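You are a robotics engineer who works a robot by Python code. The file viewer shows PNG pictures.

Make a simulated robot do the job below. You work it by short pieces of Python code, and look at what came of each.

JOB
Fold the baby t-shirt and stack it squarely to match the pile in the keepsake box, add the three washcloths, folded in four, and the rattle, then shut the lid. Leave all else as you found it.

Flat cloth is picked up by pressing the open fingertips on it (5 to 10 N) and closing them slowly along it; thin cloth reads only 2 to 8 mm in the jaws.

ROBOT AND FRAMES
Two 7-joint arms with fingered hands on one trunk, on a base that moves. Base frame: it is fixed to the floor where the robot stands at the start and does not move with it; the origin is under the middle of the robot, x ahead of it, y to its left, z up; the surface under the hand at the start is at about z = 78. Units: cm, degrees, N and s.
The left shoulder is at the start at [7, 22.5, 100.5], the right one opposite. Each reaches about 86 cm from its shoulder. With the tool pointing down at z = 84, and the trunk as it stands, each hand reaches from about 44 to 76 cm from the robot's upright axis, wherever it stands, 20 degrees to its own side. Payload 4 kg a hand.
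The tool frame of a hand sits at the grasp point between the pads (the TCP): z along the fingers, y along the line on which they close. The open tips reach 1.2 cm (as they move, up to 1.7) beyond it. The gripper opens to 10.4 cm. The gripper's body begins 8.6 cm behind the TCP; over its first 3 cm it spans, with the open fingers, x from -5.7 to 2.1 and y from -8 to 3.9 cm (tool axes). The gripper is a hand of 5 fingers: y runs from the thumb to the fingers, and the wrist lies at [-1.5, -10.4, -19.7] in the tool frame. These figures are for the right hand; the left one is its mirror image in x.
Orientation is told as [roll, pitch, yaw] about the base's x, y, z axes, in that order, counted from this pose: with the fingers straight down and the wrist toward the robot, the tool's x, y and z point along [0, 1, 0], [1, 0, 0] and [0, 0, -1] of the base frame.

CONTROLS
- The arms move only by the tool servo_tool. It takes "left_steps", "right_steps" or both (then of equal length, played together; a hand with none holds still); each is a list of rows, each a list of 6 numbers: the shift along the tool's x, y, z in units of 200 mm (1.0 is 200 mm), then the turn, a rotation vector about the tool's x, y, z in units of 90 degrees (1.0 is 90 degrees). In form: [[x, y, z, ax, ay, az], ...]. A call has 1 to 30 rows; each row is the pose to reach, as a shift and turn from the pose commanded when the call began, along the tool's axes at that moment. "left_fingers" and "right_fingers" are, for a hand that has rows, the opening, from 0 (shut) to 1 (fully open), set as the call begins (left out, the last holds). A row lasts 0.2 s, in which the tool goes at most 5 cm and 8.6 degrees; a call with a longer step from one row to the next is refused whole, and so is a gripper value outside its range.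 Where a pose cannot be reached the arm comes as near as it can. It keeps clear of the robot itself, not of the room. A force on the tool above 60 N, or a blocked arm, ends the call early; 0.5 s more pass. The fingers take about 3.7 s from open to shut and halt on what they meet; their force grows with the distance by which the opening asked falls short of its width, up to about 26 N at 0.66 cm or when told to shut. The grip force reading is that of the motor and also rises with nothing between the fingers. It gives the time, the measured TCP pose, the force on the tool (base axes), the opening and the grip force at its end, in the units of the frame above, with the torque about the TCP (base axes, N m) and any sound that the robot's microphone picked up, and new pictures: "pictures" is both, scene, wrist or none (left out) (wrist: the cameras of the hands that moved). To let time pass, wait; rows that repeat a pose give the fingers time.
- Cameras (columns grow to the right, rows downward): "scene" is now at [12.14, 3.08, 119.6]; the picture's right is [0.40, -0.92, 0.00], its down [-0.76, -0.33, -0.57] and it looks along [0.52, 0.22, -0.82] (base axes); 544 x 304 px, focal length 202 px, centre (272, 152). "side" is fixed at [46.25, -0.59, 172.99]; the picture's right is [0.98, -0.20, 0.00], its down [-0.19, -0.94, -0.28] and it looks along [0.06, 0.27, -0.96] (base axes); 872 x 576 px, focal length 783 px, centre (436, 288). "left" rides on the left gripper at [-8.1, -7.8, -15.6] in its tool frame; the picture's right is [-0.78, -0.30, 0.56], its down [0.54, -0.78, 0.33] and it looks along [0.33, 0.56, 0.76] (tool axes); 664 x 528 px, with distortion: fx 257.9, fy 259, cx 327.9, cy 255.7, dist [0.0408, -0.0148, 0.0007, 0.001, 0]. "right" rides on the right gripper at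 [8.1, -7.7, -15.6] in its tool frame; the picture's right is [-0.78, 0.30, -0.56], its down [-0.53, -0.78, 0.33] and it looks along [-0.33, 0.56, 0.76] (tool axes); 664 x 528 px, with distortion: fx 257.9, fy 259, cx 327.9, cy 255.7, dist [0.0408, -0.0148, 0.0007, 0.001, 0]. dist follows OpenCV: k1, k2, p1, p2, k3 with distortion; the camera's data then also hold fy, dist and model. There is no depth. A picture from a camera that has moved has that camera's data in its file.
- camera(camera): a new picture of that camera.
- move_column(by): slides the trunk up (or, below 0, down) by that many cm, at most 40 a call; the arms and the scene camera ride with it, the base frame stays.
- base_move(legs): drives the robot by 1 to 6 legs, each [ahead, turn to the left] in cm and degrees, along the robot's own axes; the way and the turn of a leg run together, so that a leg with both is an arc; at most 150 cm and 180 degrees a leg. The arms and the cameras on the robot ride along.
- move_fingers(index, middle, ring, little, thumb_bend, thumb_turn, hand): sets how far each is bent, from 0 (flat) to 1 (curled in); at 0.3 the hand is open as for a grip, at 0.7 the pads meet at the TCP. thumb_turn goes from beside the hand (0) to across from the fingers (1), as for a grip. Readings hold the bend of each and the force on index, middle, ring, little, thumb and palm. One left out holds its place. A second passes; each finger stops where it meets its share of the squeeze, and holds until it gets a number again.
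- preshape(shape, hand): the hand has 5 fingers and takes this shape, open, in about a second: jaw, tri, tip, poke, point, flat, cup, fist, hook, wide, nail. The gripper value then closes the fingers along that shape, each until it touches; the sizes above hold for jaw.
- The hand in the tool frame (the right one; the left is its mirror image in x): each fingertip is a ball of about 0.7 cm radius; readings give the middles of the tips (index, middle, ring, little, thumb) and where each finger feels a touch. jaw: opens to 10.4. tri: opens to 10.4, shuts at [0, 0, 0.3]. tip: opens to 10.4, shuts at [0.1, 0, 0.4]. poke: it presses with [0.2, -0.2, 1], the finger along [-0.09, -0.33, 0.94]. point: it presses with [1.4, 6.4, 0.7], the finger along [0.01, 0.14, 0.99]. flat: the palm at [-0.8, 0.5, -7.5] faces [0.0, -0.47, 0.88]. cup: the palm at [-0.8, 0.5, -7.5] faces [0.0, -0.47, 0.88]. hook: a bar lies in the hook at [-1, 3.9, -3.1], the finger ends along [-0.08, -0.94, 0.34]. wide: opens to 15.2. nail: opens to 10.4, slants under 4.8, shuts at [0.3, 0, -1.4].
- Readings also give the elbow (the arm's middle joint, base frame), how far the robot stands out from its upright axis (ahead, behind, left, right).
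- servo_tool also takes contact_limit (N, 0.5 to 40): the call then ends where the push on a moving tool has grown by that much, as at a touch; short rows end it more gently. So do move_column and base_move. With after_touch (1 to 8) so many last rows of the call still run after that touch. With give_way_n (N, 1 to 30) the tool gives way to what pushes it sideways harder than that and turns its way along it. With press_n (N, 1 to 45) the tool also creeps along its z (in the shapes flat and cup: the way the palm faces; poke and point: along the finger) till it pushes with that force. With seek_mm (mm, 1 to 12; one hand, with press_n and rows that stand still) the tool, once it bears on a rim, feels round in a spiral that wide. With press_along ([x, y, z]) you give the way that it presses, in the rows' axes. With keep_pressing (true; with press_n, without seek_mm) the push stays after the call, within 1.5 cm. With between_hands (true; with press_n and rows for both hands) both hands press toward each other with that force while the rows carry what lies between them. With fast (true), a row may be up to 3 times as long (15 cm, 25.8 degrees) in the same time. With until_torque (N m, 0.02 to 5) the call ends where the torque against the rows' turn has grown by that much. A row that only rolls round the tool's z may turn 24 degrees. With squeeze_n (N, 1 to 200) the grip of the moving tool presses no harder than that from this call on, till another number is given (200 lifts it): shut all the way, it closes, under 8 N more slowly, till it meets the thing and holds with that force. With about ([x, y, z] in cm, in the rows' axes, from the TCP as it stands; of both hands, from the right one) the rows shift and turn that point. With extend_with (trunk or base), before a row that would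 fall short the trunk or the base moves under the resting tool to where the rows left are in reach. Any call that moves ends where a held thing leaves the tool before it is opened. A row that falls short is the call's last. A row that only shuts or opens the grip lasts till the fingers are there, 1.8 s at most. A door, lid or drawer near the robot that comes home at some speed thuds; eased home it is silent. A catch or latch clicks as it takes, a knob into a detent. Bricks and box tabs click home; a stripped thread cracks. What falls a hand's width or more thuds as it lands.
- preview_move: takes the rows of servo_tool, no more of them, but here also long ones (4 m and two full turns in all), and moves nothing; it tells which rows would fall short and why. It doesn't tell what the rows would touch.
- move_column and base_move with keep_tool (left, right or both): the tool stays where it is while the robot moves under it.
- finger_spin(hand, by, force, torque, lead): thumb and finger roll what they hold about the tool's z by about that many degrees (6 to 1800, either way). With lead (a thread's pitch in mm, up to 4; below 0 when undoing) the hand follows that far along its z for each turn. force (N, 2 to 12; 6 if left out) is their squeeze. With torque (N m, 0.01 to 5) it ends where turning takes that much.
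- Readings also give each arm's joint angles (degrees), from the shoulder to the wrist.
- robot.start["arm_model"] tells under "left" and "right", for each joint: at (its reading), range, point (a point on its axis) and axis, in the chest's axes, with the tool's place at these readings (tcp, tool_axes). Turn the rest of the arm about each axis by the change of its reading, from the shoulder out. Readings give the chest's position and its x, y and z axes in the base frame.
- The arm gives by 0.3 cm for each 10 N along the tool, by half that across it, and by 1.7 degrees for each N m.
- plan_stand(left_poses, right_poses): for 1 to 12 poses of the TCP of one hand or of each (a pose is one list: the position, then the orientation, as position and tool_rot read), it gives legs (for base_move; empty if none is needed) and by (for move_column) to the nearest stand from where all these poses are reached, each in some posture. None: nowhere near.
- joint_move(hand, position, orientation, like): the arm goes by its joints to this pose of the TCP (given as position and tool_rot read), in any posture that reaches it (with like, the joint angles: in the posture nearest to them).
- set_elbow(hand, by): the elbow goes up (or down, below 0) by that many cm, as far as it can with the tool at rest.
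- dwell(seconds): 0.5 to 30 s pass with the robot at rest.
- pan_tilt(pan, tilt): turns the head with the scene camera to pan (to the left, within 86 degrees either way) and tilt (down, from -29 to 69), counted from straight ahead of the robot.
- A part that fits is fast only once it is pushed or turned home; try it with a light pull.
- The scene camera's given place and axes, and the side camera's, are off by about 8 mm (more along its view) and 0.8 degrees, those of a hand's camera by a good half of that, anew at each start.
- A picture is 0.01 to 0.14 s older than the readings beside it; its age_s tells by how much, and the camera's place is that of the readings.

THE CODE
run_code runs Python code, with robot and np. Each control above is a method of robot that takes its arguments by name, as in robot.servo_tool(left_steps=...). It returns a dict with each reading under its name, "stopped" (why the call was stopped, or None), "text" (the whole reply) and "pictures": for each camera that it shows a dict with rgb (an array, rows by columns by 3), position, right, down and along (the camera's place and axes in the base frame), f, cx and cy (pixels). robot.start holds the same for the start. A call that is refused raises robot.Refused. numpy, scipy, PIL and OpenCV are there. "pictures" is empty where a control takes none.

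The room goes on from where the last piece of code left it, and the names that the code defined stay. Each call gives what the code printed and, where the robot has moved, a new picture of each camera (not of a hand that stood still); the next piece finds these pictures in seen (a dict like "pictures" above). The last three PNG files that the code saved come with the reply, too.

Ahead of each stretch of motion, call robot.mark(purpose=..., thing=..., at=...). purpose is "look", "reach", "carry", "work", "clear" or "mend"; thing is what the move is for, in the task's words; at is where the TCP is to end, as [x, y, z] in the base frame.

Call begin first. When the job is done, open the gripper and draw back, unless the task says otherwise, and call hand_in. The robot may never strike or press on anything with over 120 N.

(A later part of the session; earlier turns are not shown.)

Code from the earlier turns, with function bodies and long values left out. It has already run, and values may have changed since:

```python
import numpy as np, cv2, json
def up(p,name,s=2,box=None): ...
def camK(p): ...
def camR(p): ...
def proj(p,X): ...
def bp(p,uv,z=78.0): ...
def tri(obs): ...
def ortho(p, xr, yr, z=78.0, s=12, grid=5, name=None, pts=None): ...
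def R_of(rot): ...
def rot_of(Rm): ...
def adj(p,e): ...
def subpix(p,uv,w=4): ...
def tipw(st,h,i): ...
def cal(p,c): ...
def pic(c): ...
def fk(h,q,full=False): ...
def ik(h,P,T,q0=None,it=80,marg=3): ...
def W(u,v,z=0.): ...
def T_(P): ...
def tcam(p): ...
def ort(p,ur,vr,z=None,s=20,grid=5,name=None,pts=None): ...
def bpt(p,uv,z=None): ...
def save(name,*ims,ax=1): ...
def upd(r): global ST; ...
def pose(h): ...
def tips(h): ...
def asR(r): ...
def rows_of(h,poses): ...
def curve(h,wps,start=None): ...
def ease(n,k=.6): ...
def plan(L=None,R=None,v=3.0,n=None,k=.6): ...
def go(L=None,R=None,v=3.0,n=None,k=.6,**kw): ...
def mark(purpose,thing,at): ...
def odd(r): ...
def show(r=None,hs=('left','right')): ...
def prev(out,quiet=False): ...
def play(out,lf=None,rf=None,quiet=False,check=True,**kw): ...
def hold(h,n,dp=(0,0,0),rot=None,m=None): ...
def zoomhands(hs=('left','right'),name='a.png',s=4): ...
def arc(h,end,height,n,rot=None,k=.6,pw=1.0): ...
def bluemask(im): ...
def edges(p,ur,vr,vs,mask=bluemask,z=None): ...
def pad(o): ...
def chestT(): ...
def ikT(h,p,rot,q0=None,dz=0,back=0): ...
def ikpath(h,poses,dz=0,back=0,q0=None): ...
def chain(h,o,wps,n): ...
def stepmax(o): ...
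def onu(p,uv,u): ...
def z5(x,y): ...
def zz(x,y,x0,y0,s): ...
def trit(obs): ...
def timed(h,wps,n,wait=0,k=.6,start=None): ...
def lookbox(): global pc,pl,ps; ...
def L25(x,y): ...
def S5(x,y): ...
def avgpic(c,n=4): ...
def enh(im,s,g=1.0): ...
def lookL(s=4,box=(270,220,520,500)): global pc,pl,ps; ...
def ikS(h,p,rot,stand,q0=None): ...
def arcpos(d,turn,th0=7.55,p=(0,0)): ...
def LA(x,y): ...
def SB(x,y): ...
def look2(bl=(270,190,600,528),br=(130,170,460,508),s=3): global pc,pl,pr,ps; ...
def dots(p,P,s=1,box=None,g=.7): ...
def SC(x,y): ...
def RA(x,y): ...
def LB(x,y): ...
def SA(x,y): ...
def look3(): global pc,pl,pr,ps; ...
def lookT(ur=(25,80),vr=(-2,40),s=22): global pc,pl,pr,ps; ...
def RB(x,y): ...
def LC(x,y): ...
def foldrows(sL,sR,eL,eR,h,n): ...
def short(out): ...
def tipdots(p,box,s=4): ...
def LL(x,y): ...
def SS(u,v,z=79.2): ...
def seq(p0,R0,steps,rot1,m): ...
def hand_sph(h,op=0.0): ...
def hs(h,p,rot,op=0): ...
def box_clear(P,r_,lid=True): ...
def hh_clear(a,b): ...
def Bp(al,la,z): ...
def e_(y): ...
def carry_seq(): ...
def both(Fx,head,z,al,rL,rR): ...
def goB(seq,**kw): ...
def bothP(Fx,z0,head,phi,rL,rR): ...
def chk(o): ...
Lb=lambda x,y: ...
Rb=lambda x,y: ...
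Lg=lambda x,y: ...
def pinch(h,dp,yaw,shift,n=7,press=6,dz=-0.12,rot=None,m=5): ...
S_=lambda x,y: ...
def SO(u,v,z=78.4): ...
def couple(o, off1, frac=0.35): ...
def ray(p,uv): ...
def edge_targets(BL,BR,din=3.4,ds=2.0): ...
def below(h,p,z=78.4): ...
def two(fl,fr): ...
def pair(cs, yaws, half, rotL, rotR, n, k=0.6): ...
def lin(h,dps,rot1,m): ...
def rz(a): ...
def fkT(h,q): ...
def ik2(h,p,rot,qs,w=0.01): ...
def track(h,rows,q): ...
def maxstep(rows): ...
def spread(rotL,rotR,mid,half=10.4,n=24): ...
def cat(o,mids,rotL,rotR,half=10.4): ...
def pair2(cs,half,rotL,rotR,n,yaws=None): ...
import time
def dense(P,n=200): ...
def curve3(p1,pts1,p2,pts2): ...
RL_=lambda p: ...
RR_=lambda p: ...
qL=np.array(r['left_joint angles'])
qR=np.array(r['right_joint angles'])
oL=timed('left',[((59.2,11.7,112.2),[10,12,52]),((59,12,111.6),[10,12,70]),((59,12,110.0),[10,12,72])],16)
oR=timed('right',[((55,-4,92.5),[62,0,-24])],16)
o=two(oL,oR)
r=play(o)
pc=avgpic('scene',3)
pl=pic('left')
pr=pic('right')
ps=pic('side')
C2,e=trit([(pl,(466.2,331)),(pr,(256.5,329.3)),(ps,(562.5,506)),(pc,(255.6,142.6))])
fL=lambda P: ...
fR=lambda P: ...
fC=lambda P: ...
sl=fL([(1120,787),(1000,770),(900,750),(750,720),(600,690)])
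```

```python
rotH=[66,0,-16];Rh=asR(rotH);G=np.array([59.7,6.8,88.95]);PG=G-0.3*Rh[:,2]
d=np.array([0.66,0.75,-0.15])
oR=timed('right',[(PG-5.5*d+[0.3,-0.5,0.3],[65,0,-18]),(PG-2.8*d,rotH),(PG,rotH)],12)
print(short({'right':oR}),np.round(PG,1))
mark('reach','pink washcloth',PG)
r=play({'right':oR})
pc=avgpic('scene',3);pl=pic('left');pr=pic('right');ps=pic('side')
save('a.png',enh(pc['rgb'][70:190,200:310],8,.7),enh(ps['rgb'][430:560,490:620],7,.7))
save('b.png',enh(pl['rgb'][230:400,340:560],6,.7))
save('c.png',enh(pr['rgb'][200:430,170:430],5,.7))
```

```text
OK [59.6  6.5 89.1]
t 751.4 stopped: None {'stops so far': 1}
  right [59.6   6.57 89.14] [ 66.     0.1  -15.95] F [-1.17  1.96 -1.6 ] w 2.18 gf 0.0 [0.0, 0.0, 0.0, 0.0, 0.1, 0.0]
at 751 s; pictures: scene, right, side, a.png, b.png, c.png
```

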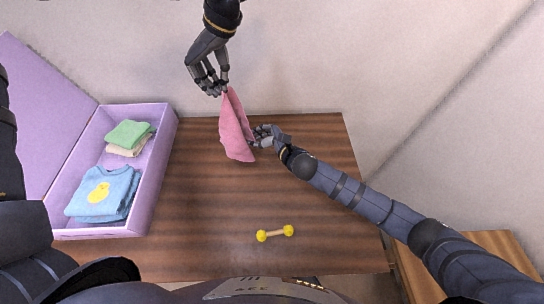

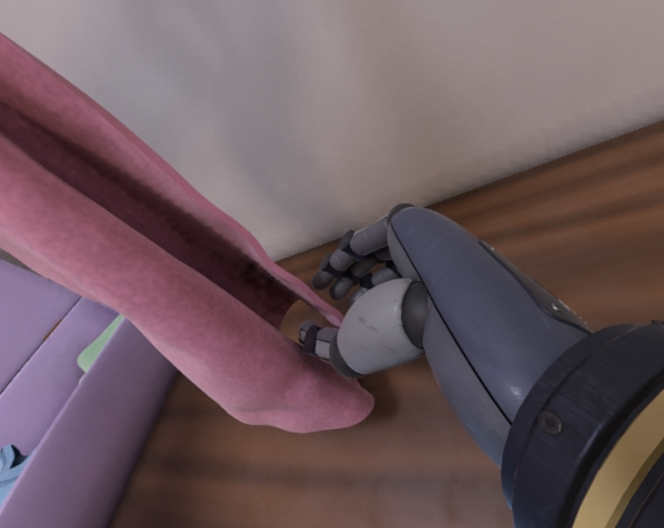

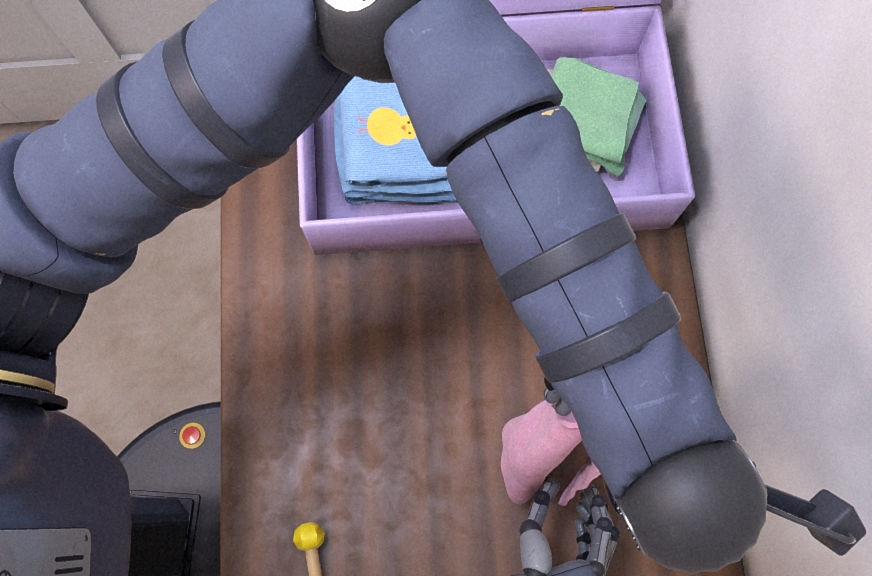

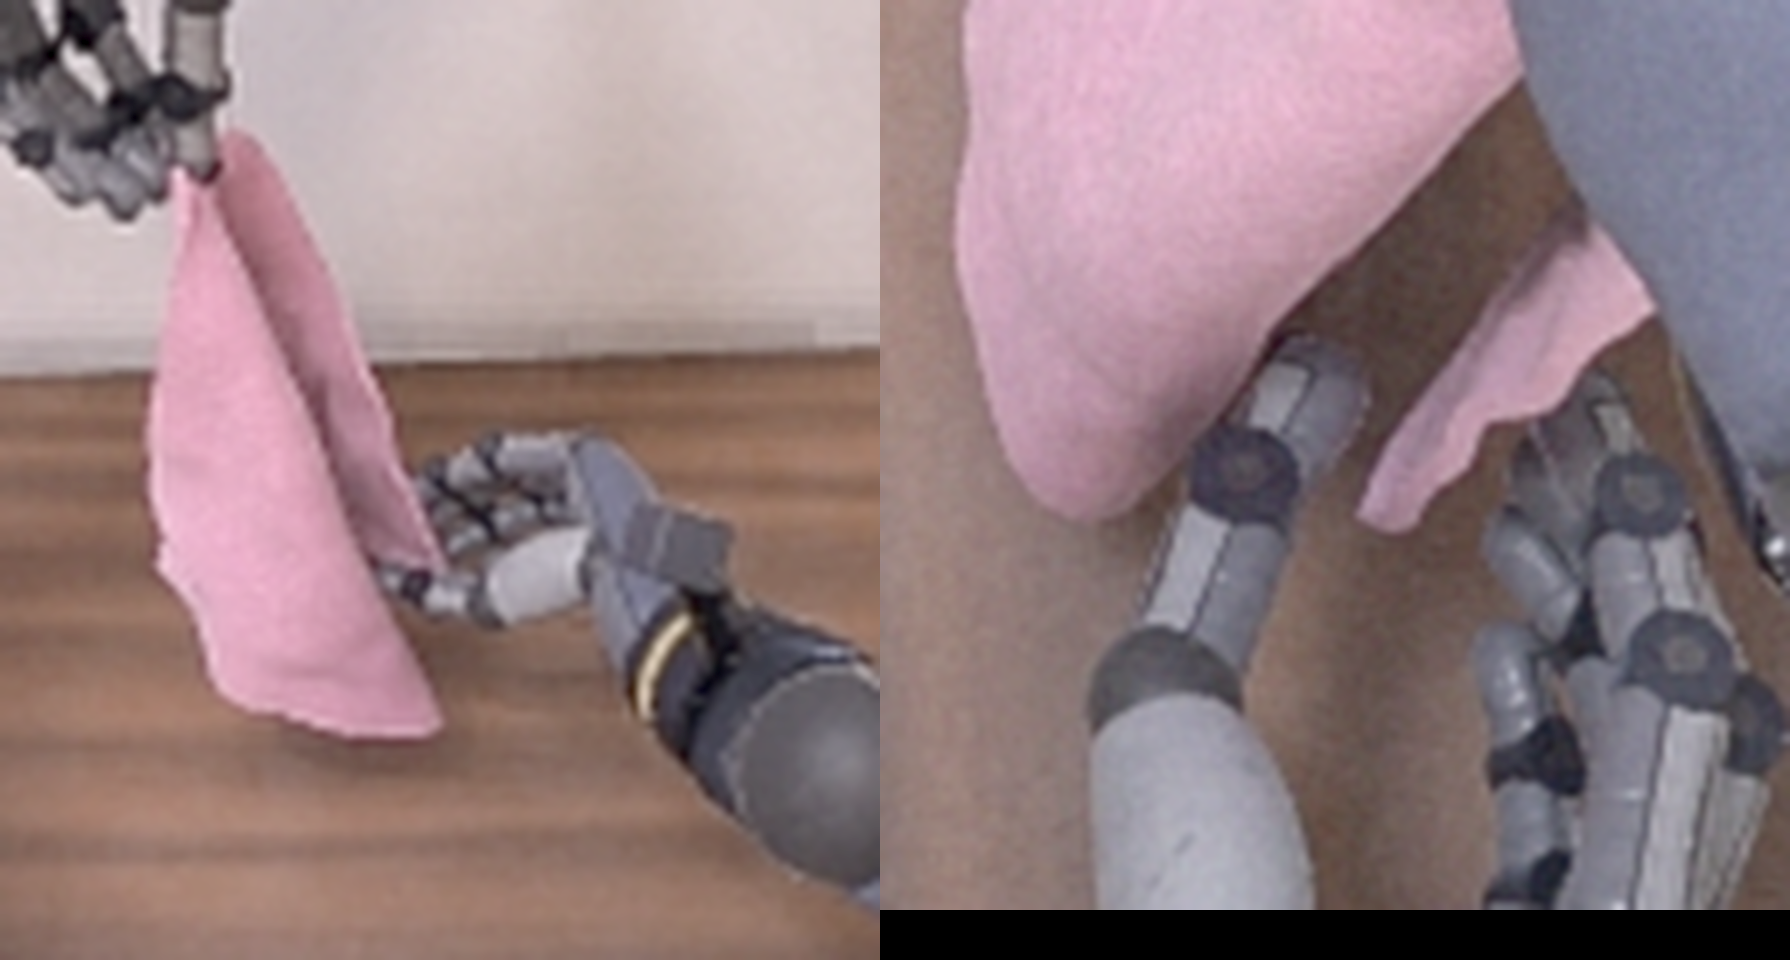

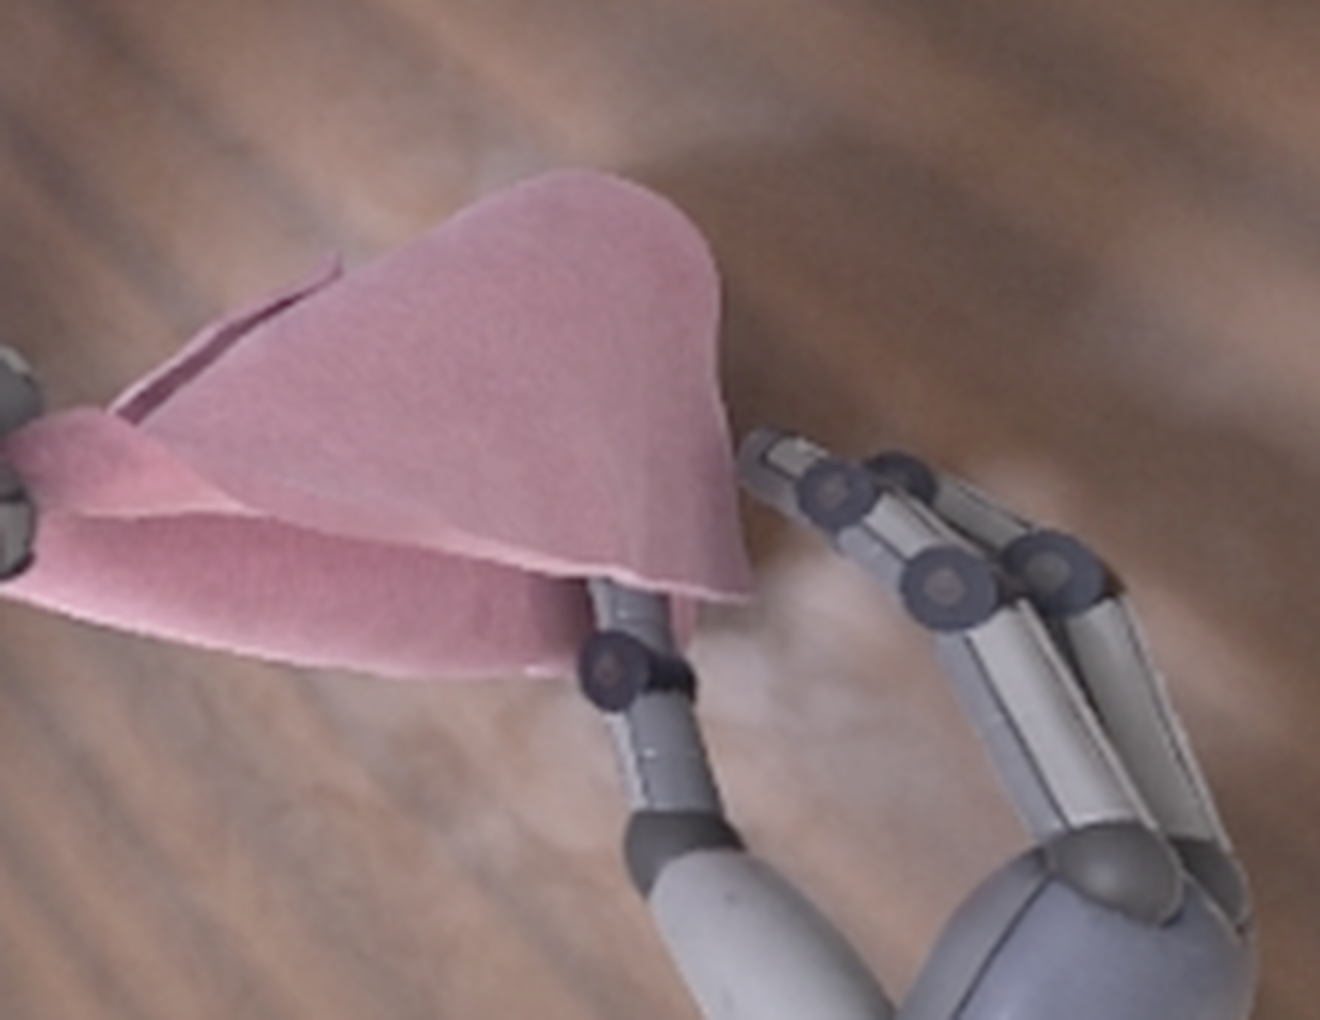

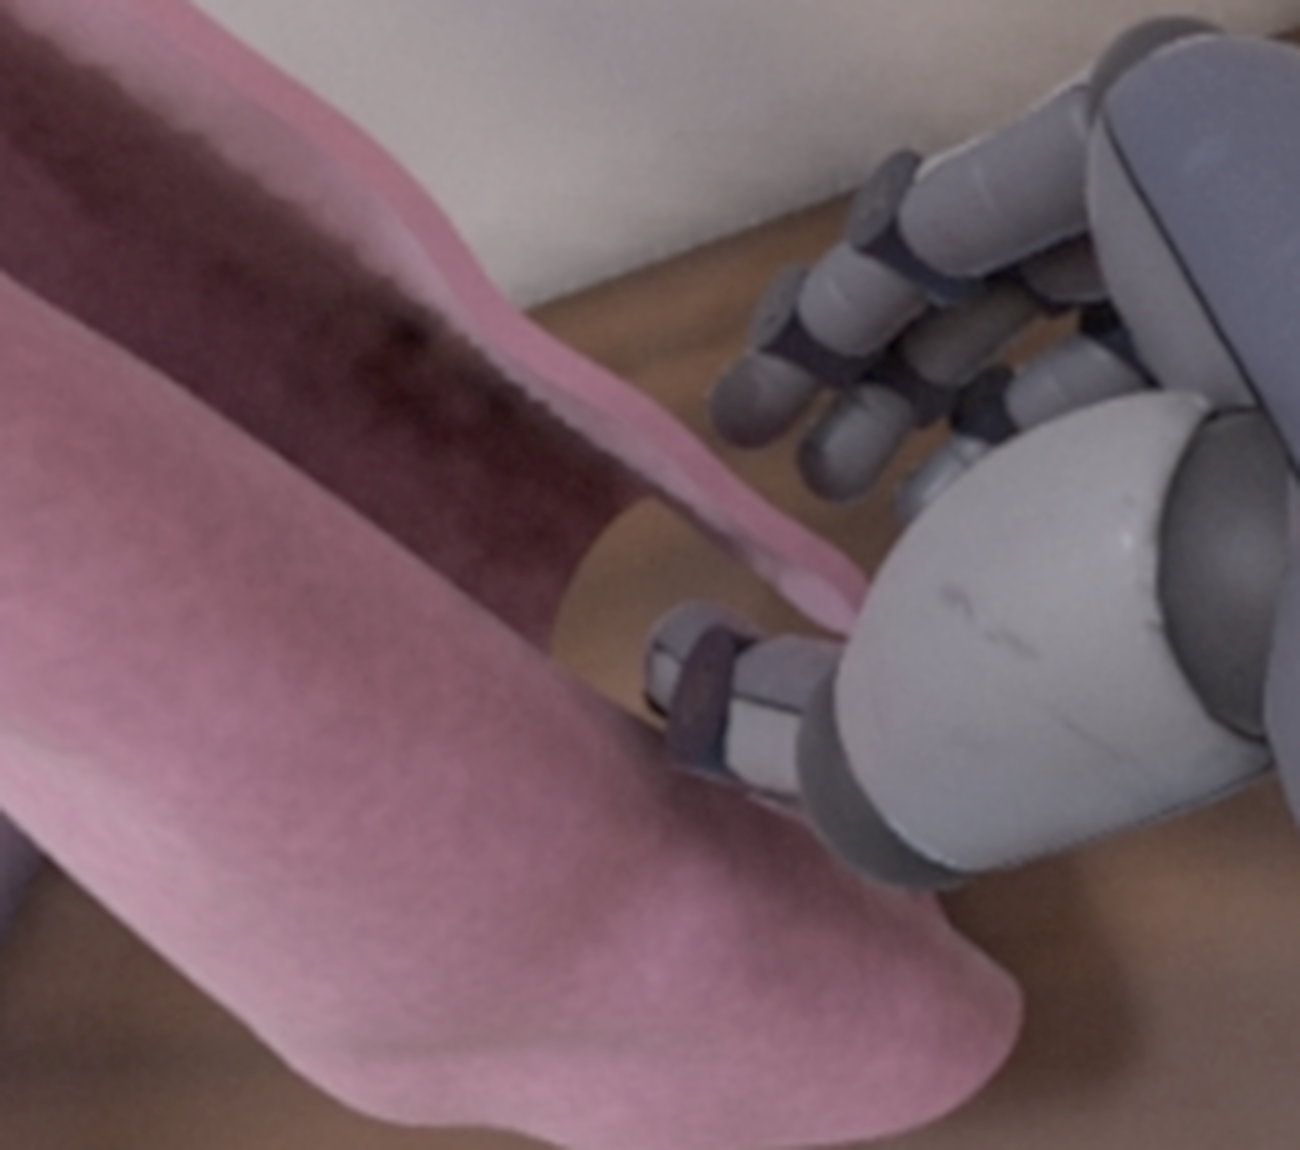

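```python
r=play({'right':hold('right',6)},rf=0)
qL=np.array(r['left_joint angles']);qR=np.array(r['right_joint angles'])
o=spread([-32,-15,0],[6,-15,0],(65,13,106.3),half=10.2,n=22)
# lift early so that the low corner stays off the table
o={h:[(p+[0,0,2.5*np.sin(np.pi*(i+1)/22)],R_) for i,(p,R_) in enumerate(v)] for h,v in o.items()}
print(maxstep(o['left']),maxstep(o['right']),short(o));chk(o)
print(np.round(track('left',o['left'],qL)[::5]));print(np.round(track('right',o['right'],qR)[::5]))
mark('work','pink washcloth',(65,2.8,106.3))
r=play(o)
pc=avgpic('scene',3);pr=pic('right');ps=pic('side');pl=pic('left')
save('a.png',enh(pc['rgb'][40:200,140:320],6,.7))
save('b.png',enh(pl['rgb'][220:420,250:450],5,.7),enh(pr['rgb'][120:320,0:200],5,.7))
save('c.png',enh(ps['rgb'][250:576,450:800],4,.7))
```

```text
t 753.9 stopped: None {'stops so far': 1}
  right [59.6   6.57 89.14] [ 66.     0.1  -16.05] F [-1.17  1.96 -1.5 ] w 0.0 gf 25.7 [0.0, 0.0, 0.1, 0.0, 0.0, 0.0]
(np.float64(4.896530845256491), np.float64(0.7563427618169924)) (np.float64(3.4916625862839523), np.float64(1.1188434445542617)) OK
hh 11.0 box [np.float64(10.8), np.float64(12.2)]
[[ 120.   28. -115.   96.  104. -102.  133.]
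 [ 124.   39. -115.  108.   92.  -93.  125.]
 [ 126.   56. -117.  120.   74.  -78.  111.]
 [ 122.   73. -120.  124.   59.  -54.   93.]
 [ 116.   81. -124.  120.   56.  -28.   76.]]
[[ 32.  21. -65.  99.  -4. -32. 118.]
 [ 44.  24. -70. 106.   7. -47. 109.]
 [ 59.  22. -73. 108.  19. -63.  98.]
 [ 71.  17. -76. 105.  28. -75.  87.]
 [ 78.  12. -78. 100.  31. -82.  79.]]
t 759.2 stopped: None {'stops so far': 1}
  left [ 64.96  23.23 106.29] [-32.   -14.8    0.25] F [-0.05 -0.41  1.4 ] w 0.0 gf 25.9 [0.0, 0.1, 0.0, 0.1, 0.0, 0.1]
  right [ 65.     2.72 106.27] [  6.3  -15.1   -0.15] F [-0.11  0.79 -2.1 ] w 0.0 gf 25.8 [0.0, 0.0, 0.1, 0.1, 0.0, 0.0]
at 760 s; pictures: scene, right, left, side, a.png, b.png, c.png
```

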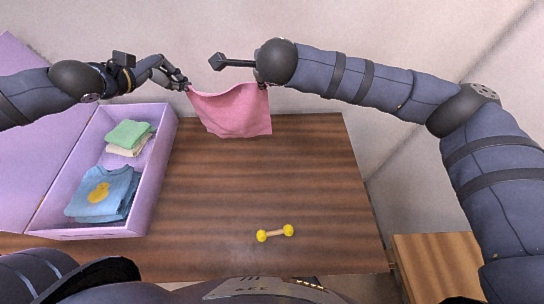

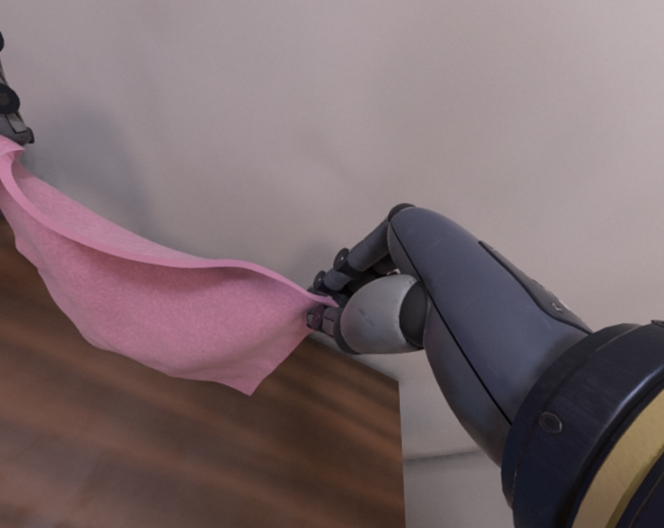

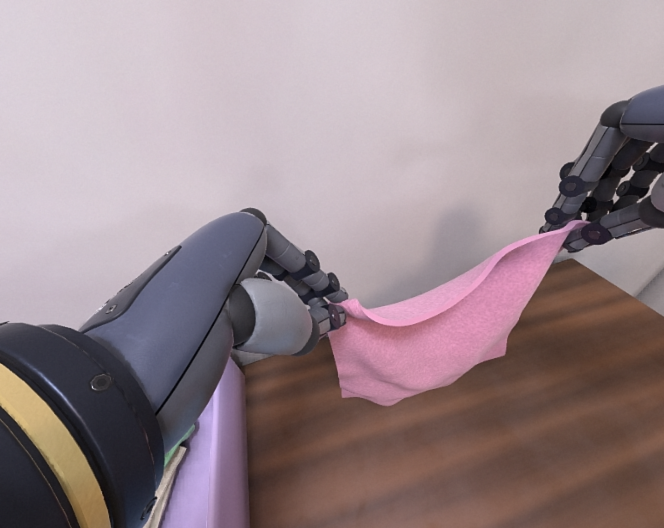

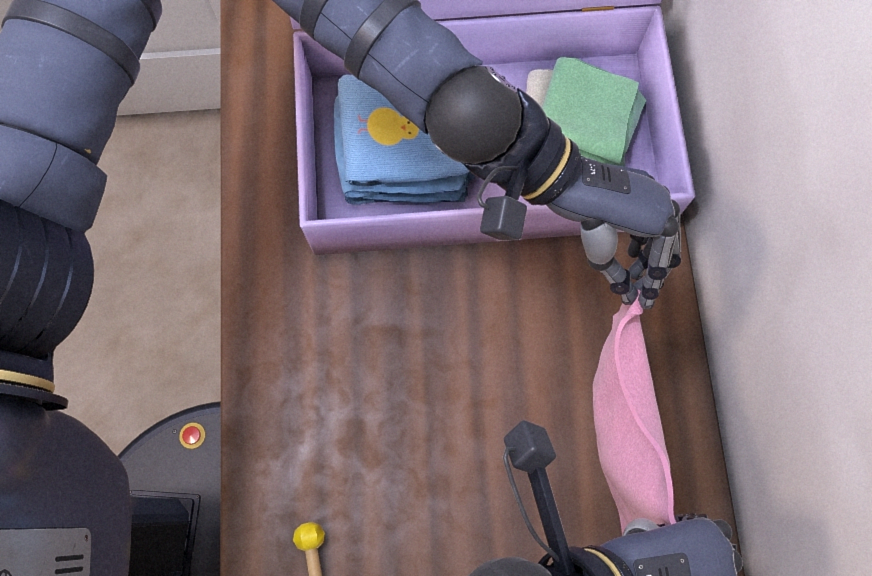

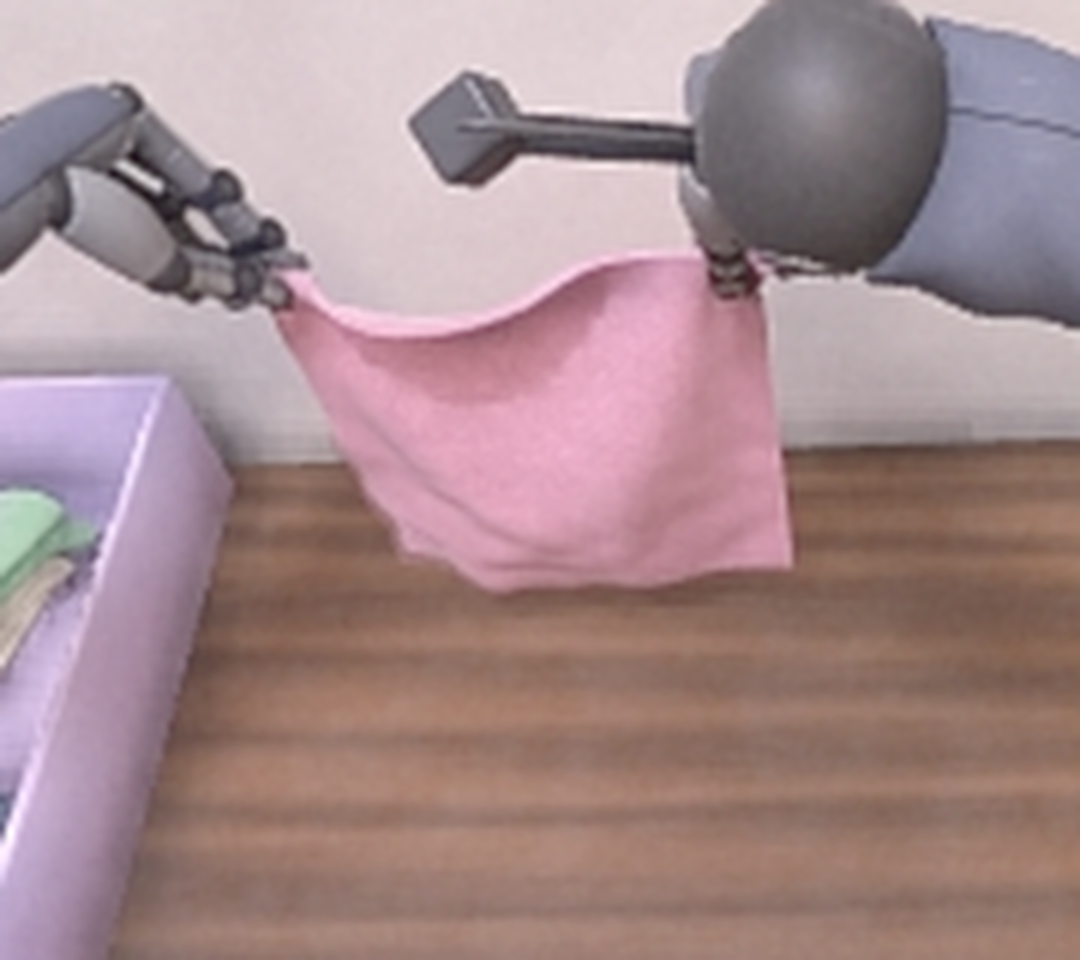

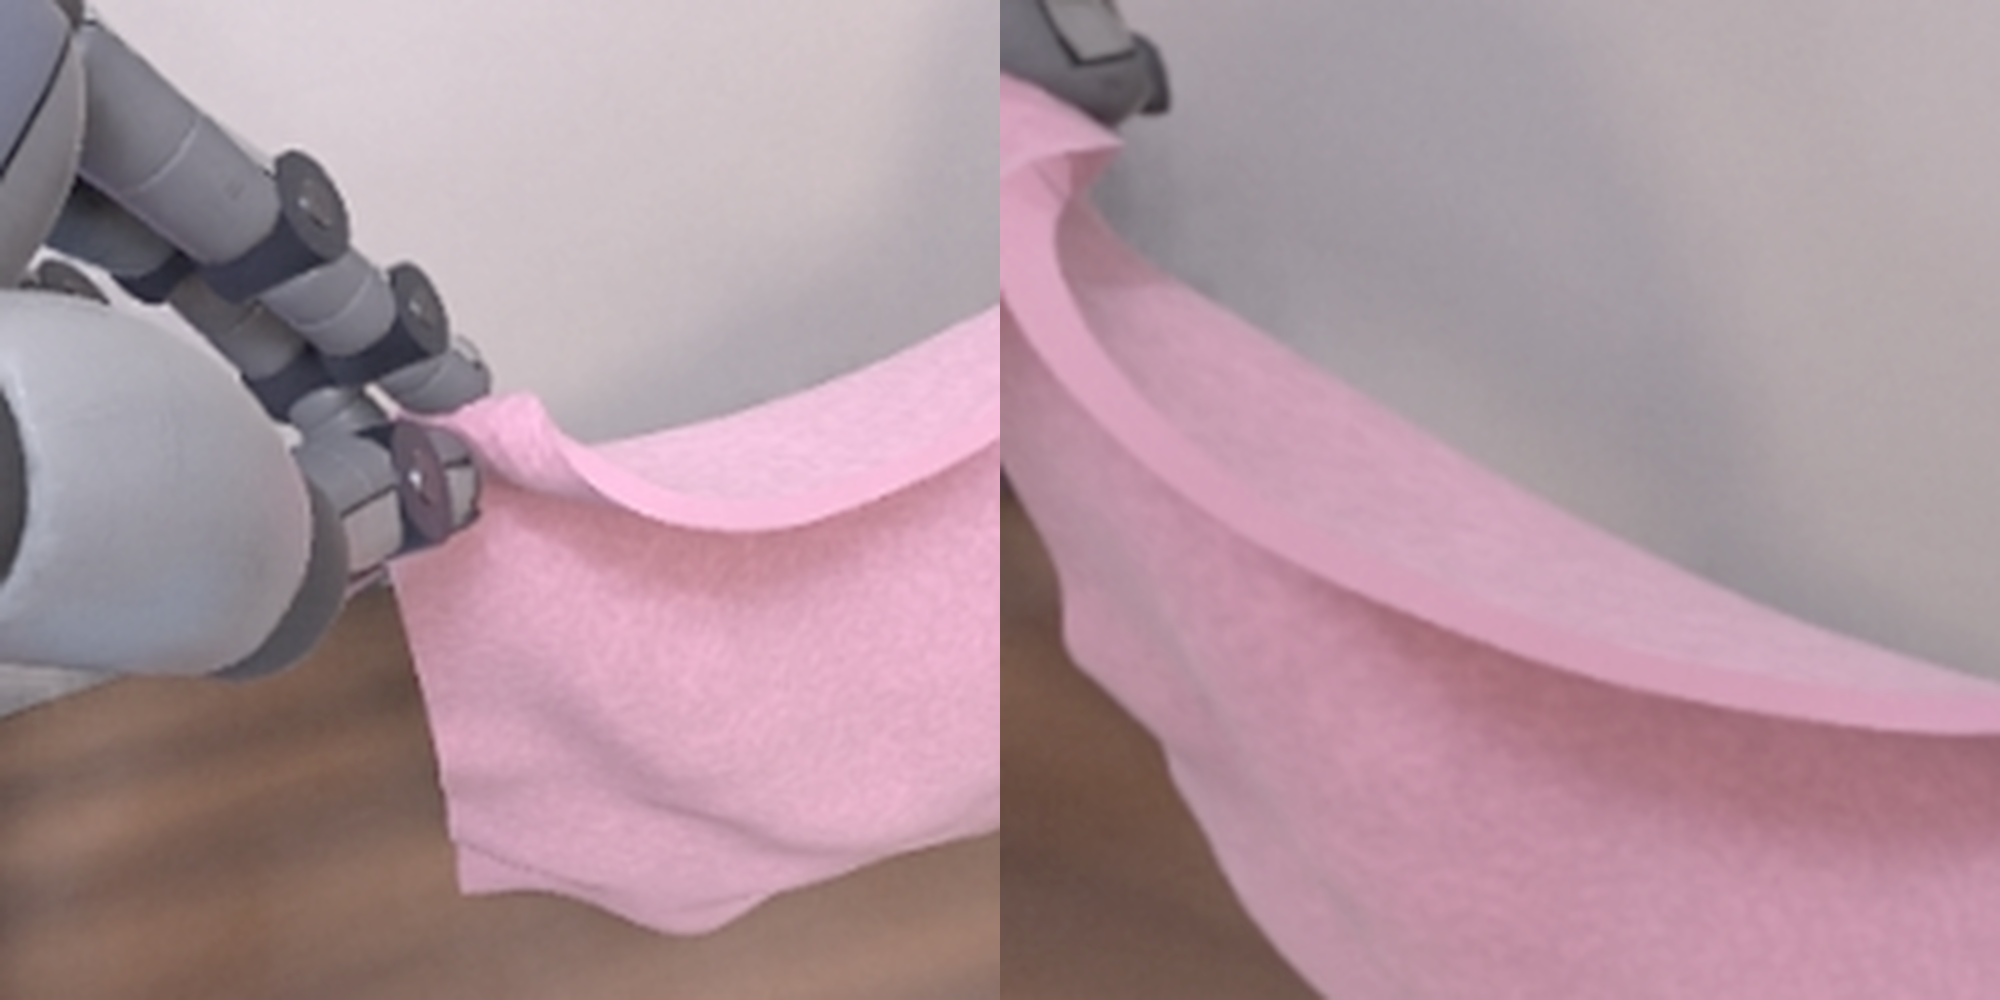

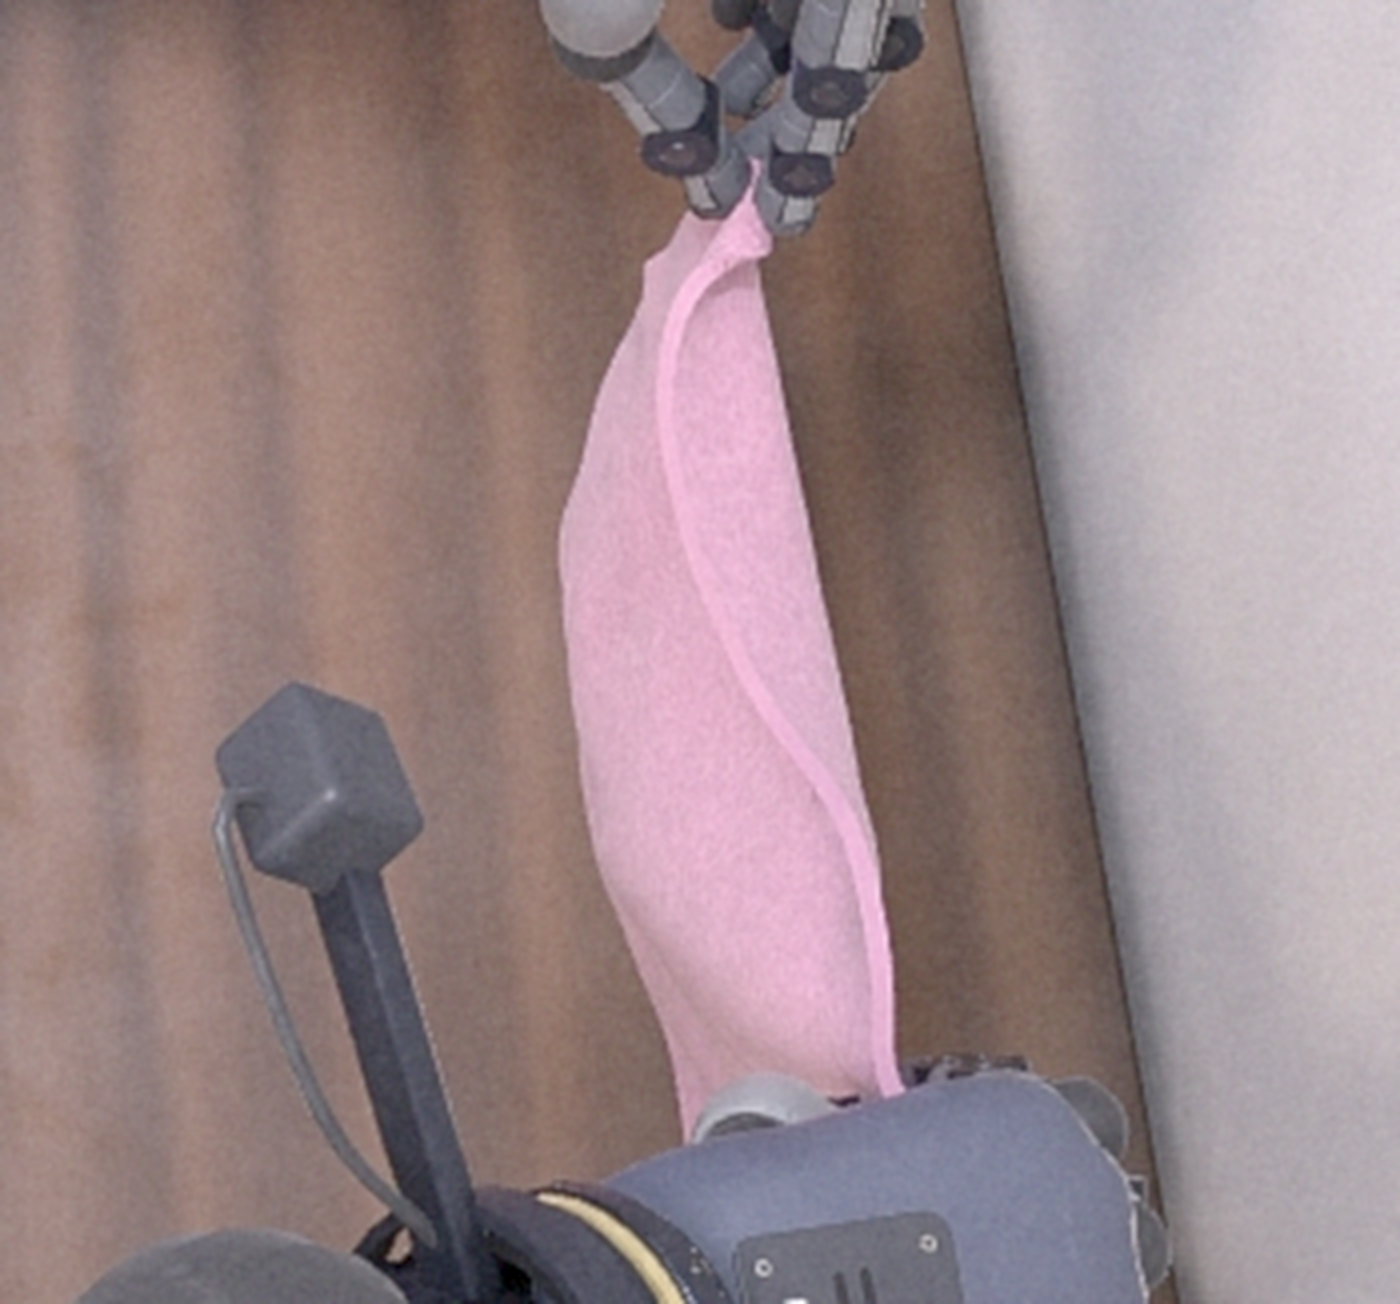

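```python
o=two(timed('left',[((66,24.2,105.6),[-32,-15,0])],5),timed('right',[((66,2.05,104.9),[6,-15,0])],5))
mark('work','pink washcloth',(66,24.2,105.6))
r=play(o)
pc=avgpic('scene',3);pr=pic('right');ps=pic('side');pl=pic('left')
save('a.png',enh(pc['rgb'][40:200,140:320],6,.7))
save('b.png',enh(pl['rgb'][180:440,280:620],3,.7),enh(pr['rgb'][100:420,0:360],3,.7))
save('c.png',enh(ps['rgb'][250:576,450:800],4,.7))
```

```text
t 762.1 stopped: None {'stops so far': 1}
  left [ 66.01  24.16 105.59] [-32.1  -15.2   -0.15] F [-0.05 -0.41  0.3 ] w 0.0 gf 26.3 [0.1, 0.0, 0.0, 0.1, 0.0, 0.0]
  right [ 65.96   2.06 104.9 ] [  5.8  -15.1    0.05] F [ 1.1   0.85 -1.7 ] w 0.0 gf 25.8 [0.0, 0.0, 0.0, 0.1, 0.1, 0.2]
at 763 s; pictures: scene, right, left, side, a.png, c.png
```

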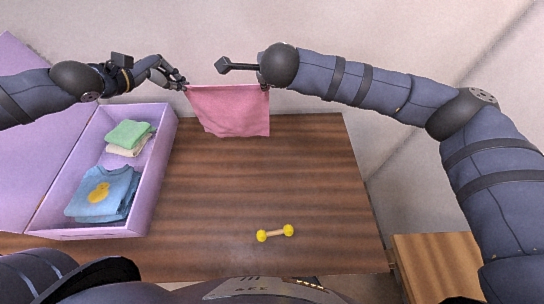

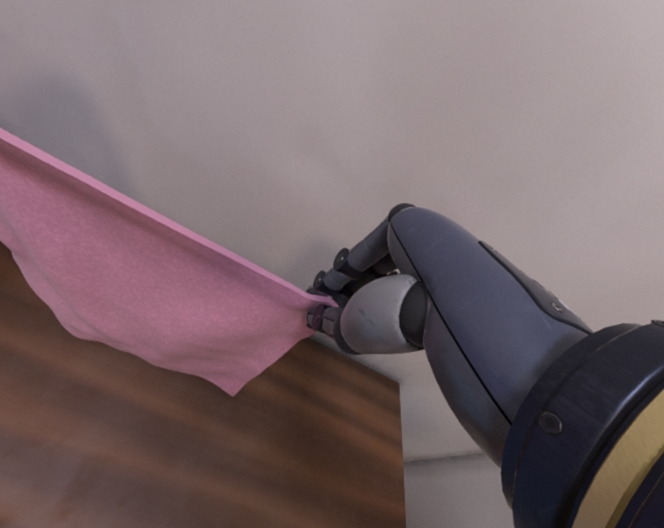

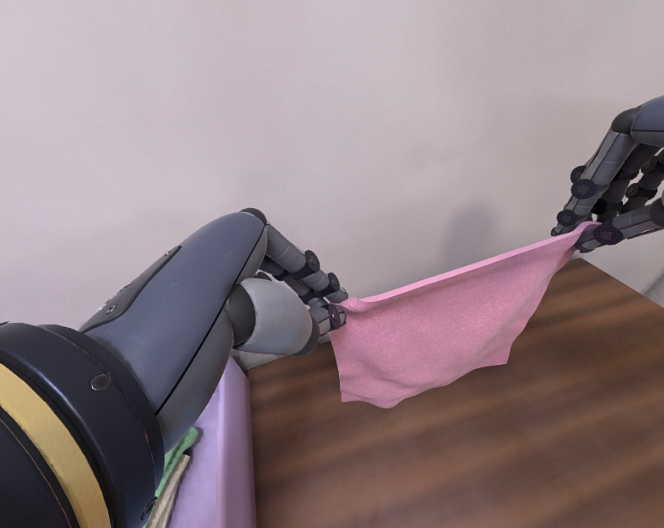

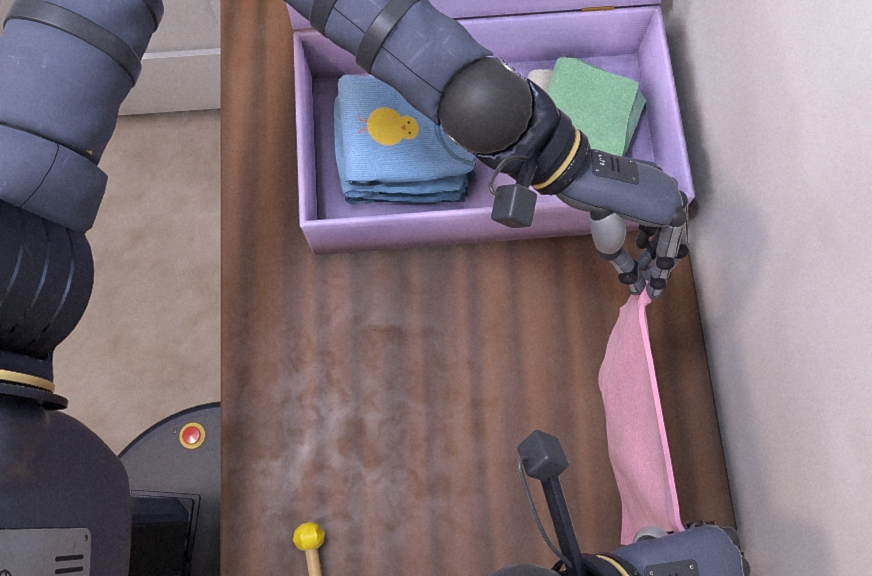

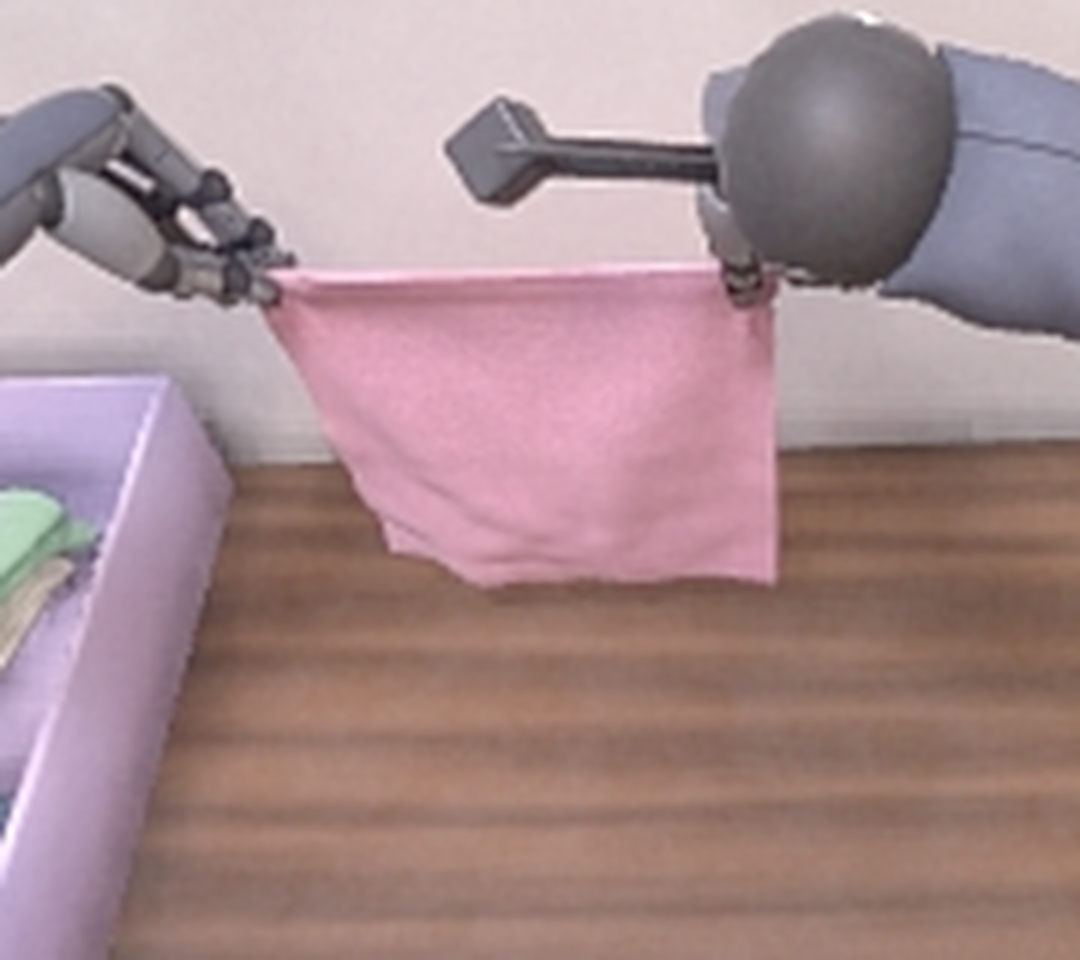

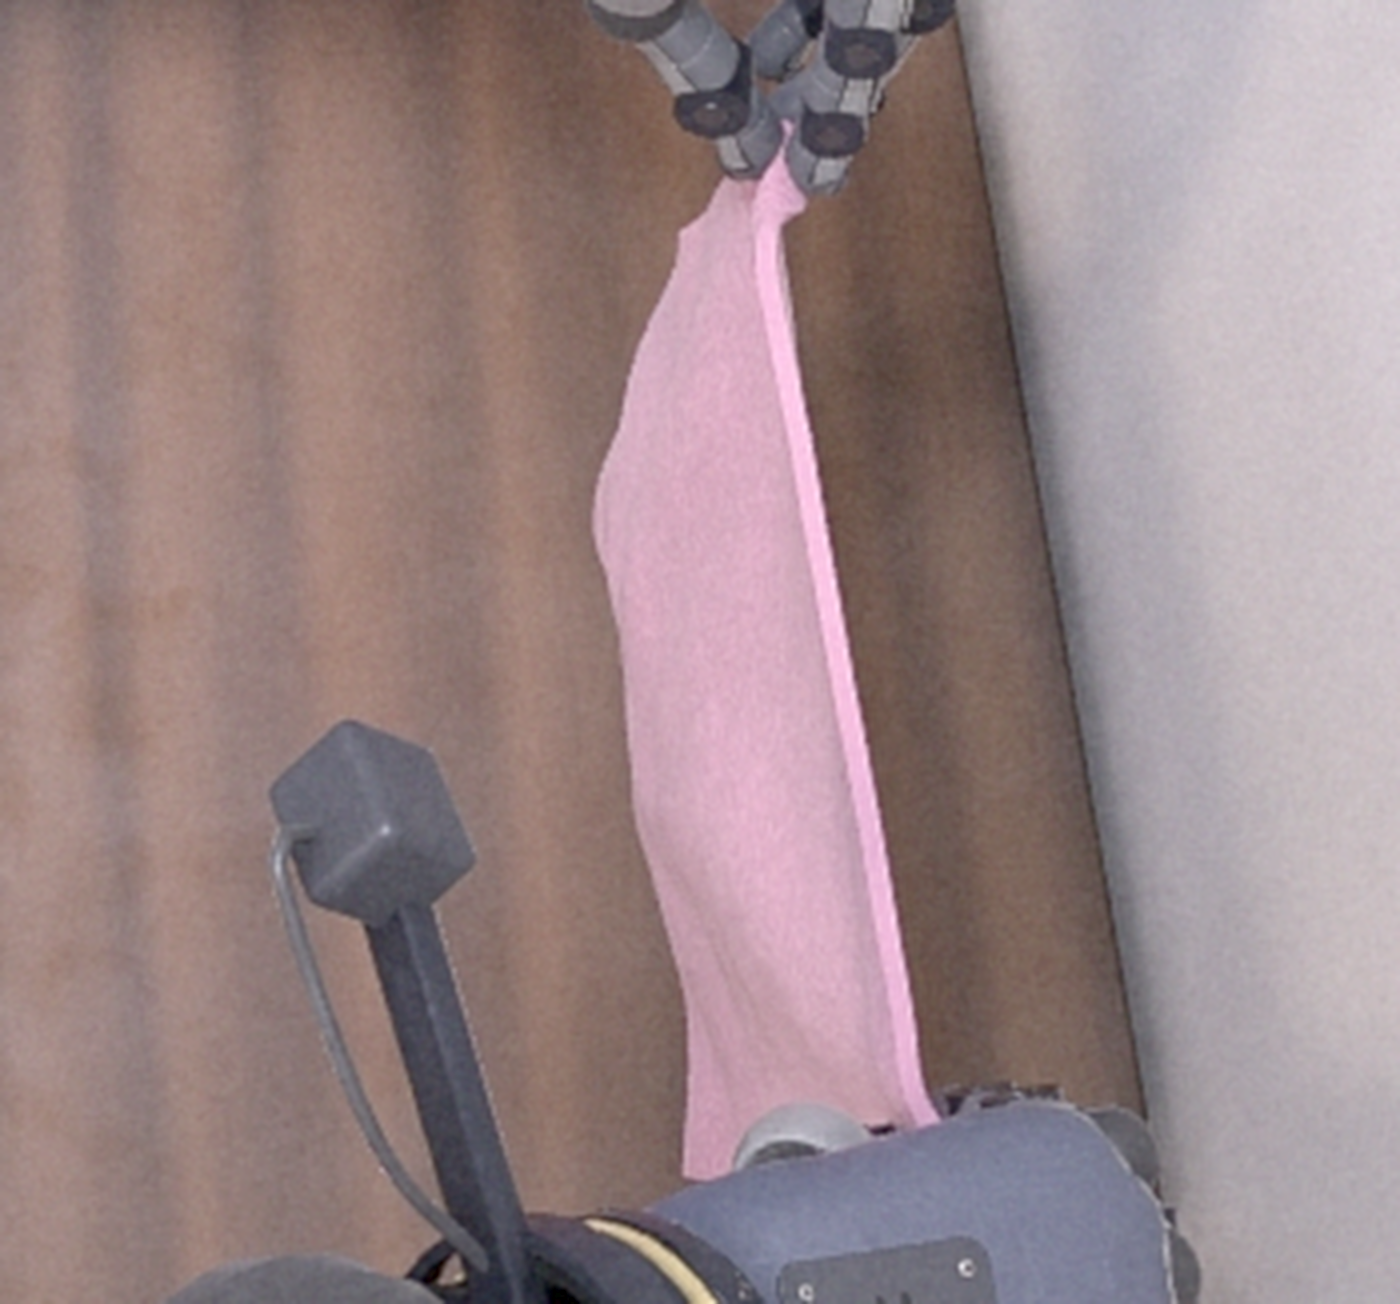

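```python
def tilt(o,dz): return {'left':[(a[0]+[0,0,dz],a[1]) for a in o['left']],'right':[(a[0]-[0,0,dz],a[1]) for a in o['right']]}
o=pair([(66.3,13.1,103.2),(64.5,13.1,101.4),(59,13.1,98.9),(53.3,13.1,94.6),(48,13.1,89.6)],[0]*5,11.05,[[-32,-15,0],[-31,-15,0],[-30,-10,0],[-28,-5,0],[-27,0,0]],[[6,-15,0],[6,-15,0],[6,-10,0],[6,-5,0],[6,0,0]],17)
o=tilt(o,0.35)
print(maxstep(o['left']),maxstep(o['right']),short(o));chk(o)
mark('work','pink washcloth',(48,24.1,90))
r=play(o)
lookT((35,75),(-4,32),28)
save('b.png',enh(pl['rgb'],1.5,.7),enh(pr['rgb'],1.5,.7))
save('c.png',enh(pc['rgb'][80:240,140:320],6,.7))
```

```text
(np.float64(1.5764959402021508), np.float64(1.9344973649654376)) (np.float64(1.5048986265597493), np.float64(1.8951916417898855)) OK
hh 11.9 box [np.float64(8.0), np.float64(10.9)]
t 767.0 stopped: None {'stops so far': 1}
  left [48.   24.15 89.99] [-27.3   -0.1   -0.15] F [-0.41  0.05  1.1 ] w 0.0 gf 25.9 [0.0, 0.0, 0.0, 0.1, 0.1, 0.0]
  right [48.    1.99 89.34] [ 6.2   0.   -0.05] F [ 1.14  1.26 -1.8 ] w 0.0 gf 25.6 [0.0, 0.0, 0.0, 0.1, 0.1, 0.0]
at 767 s; pictures: scene, right, left, side, a.png, b.png, c.png
```

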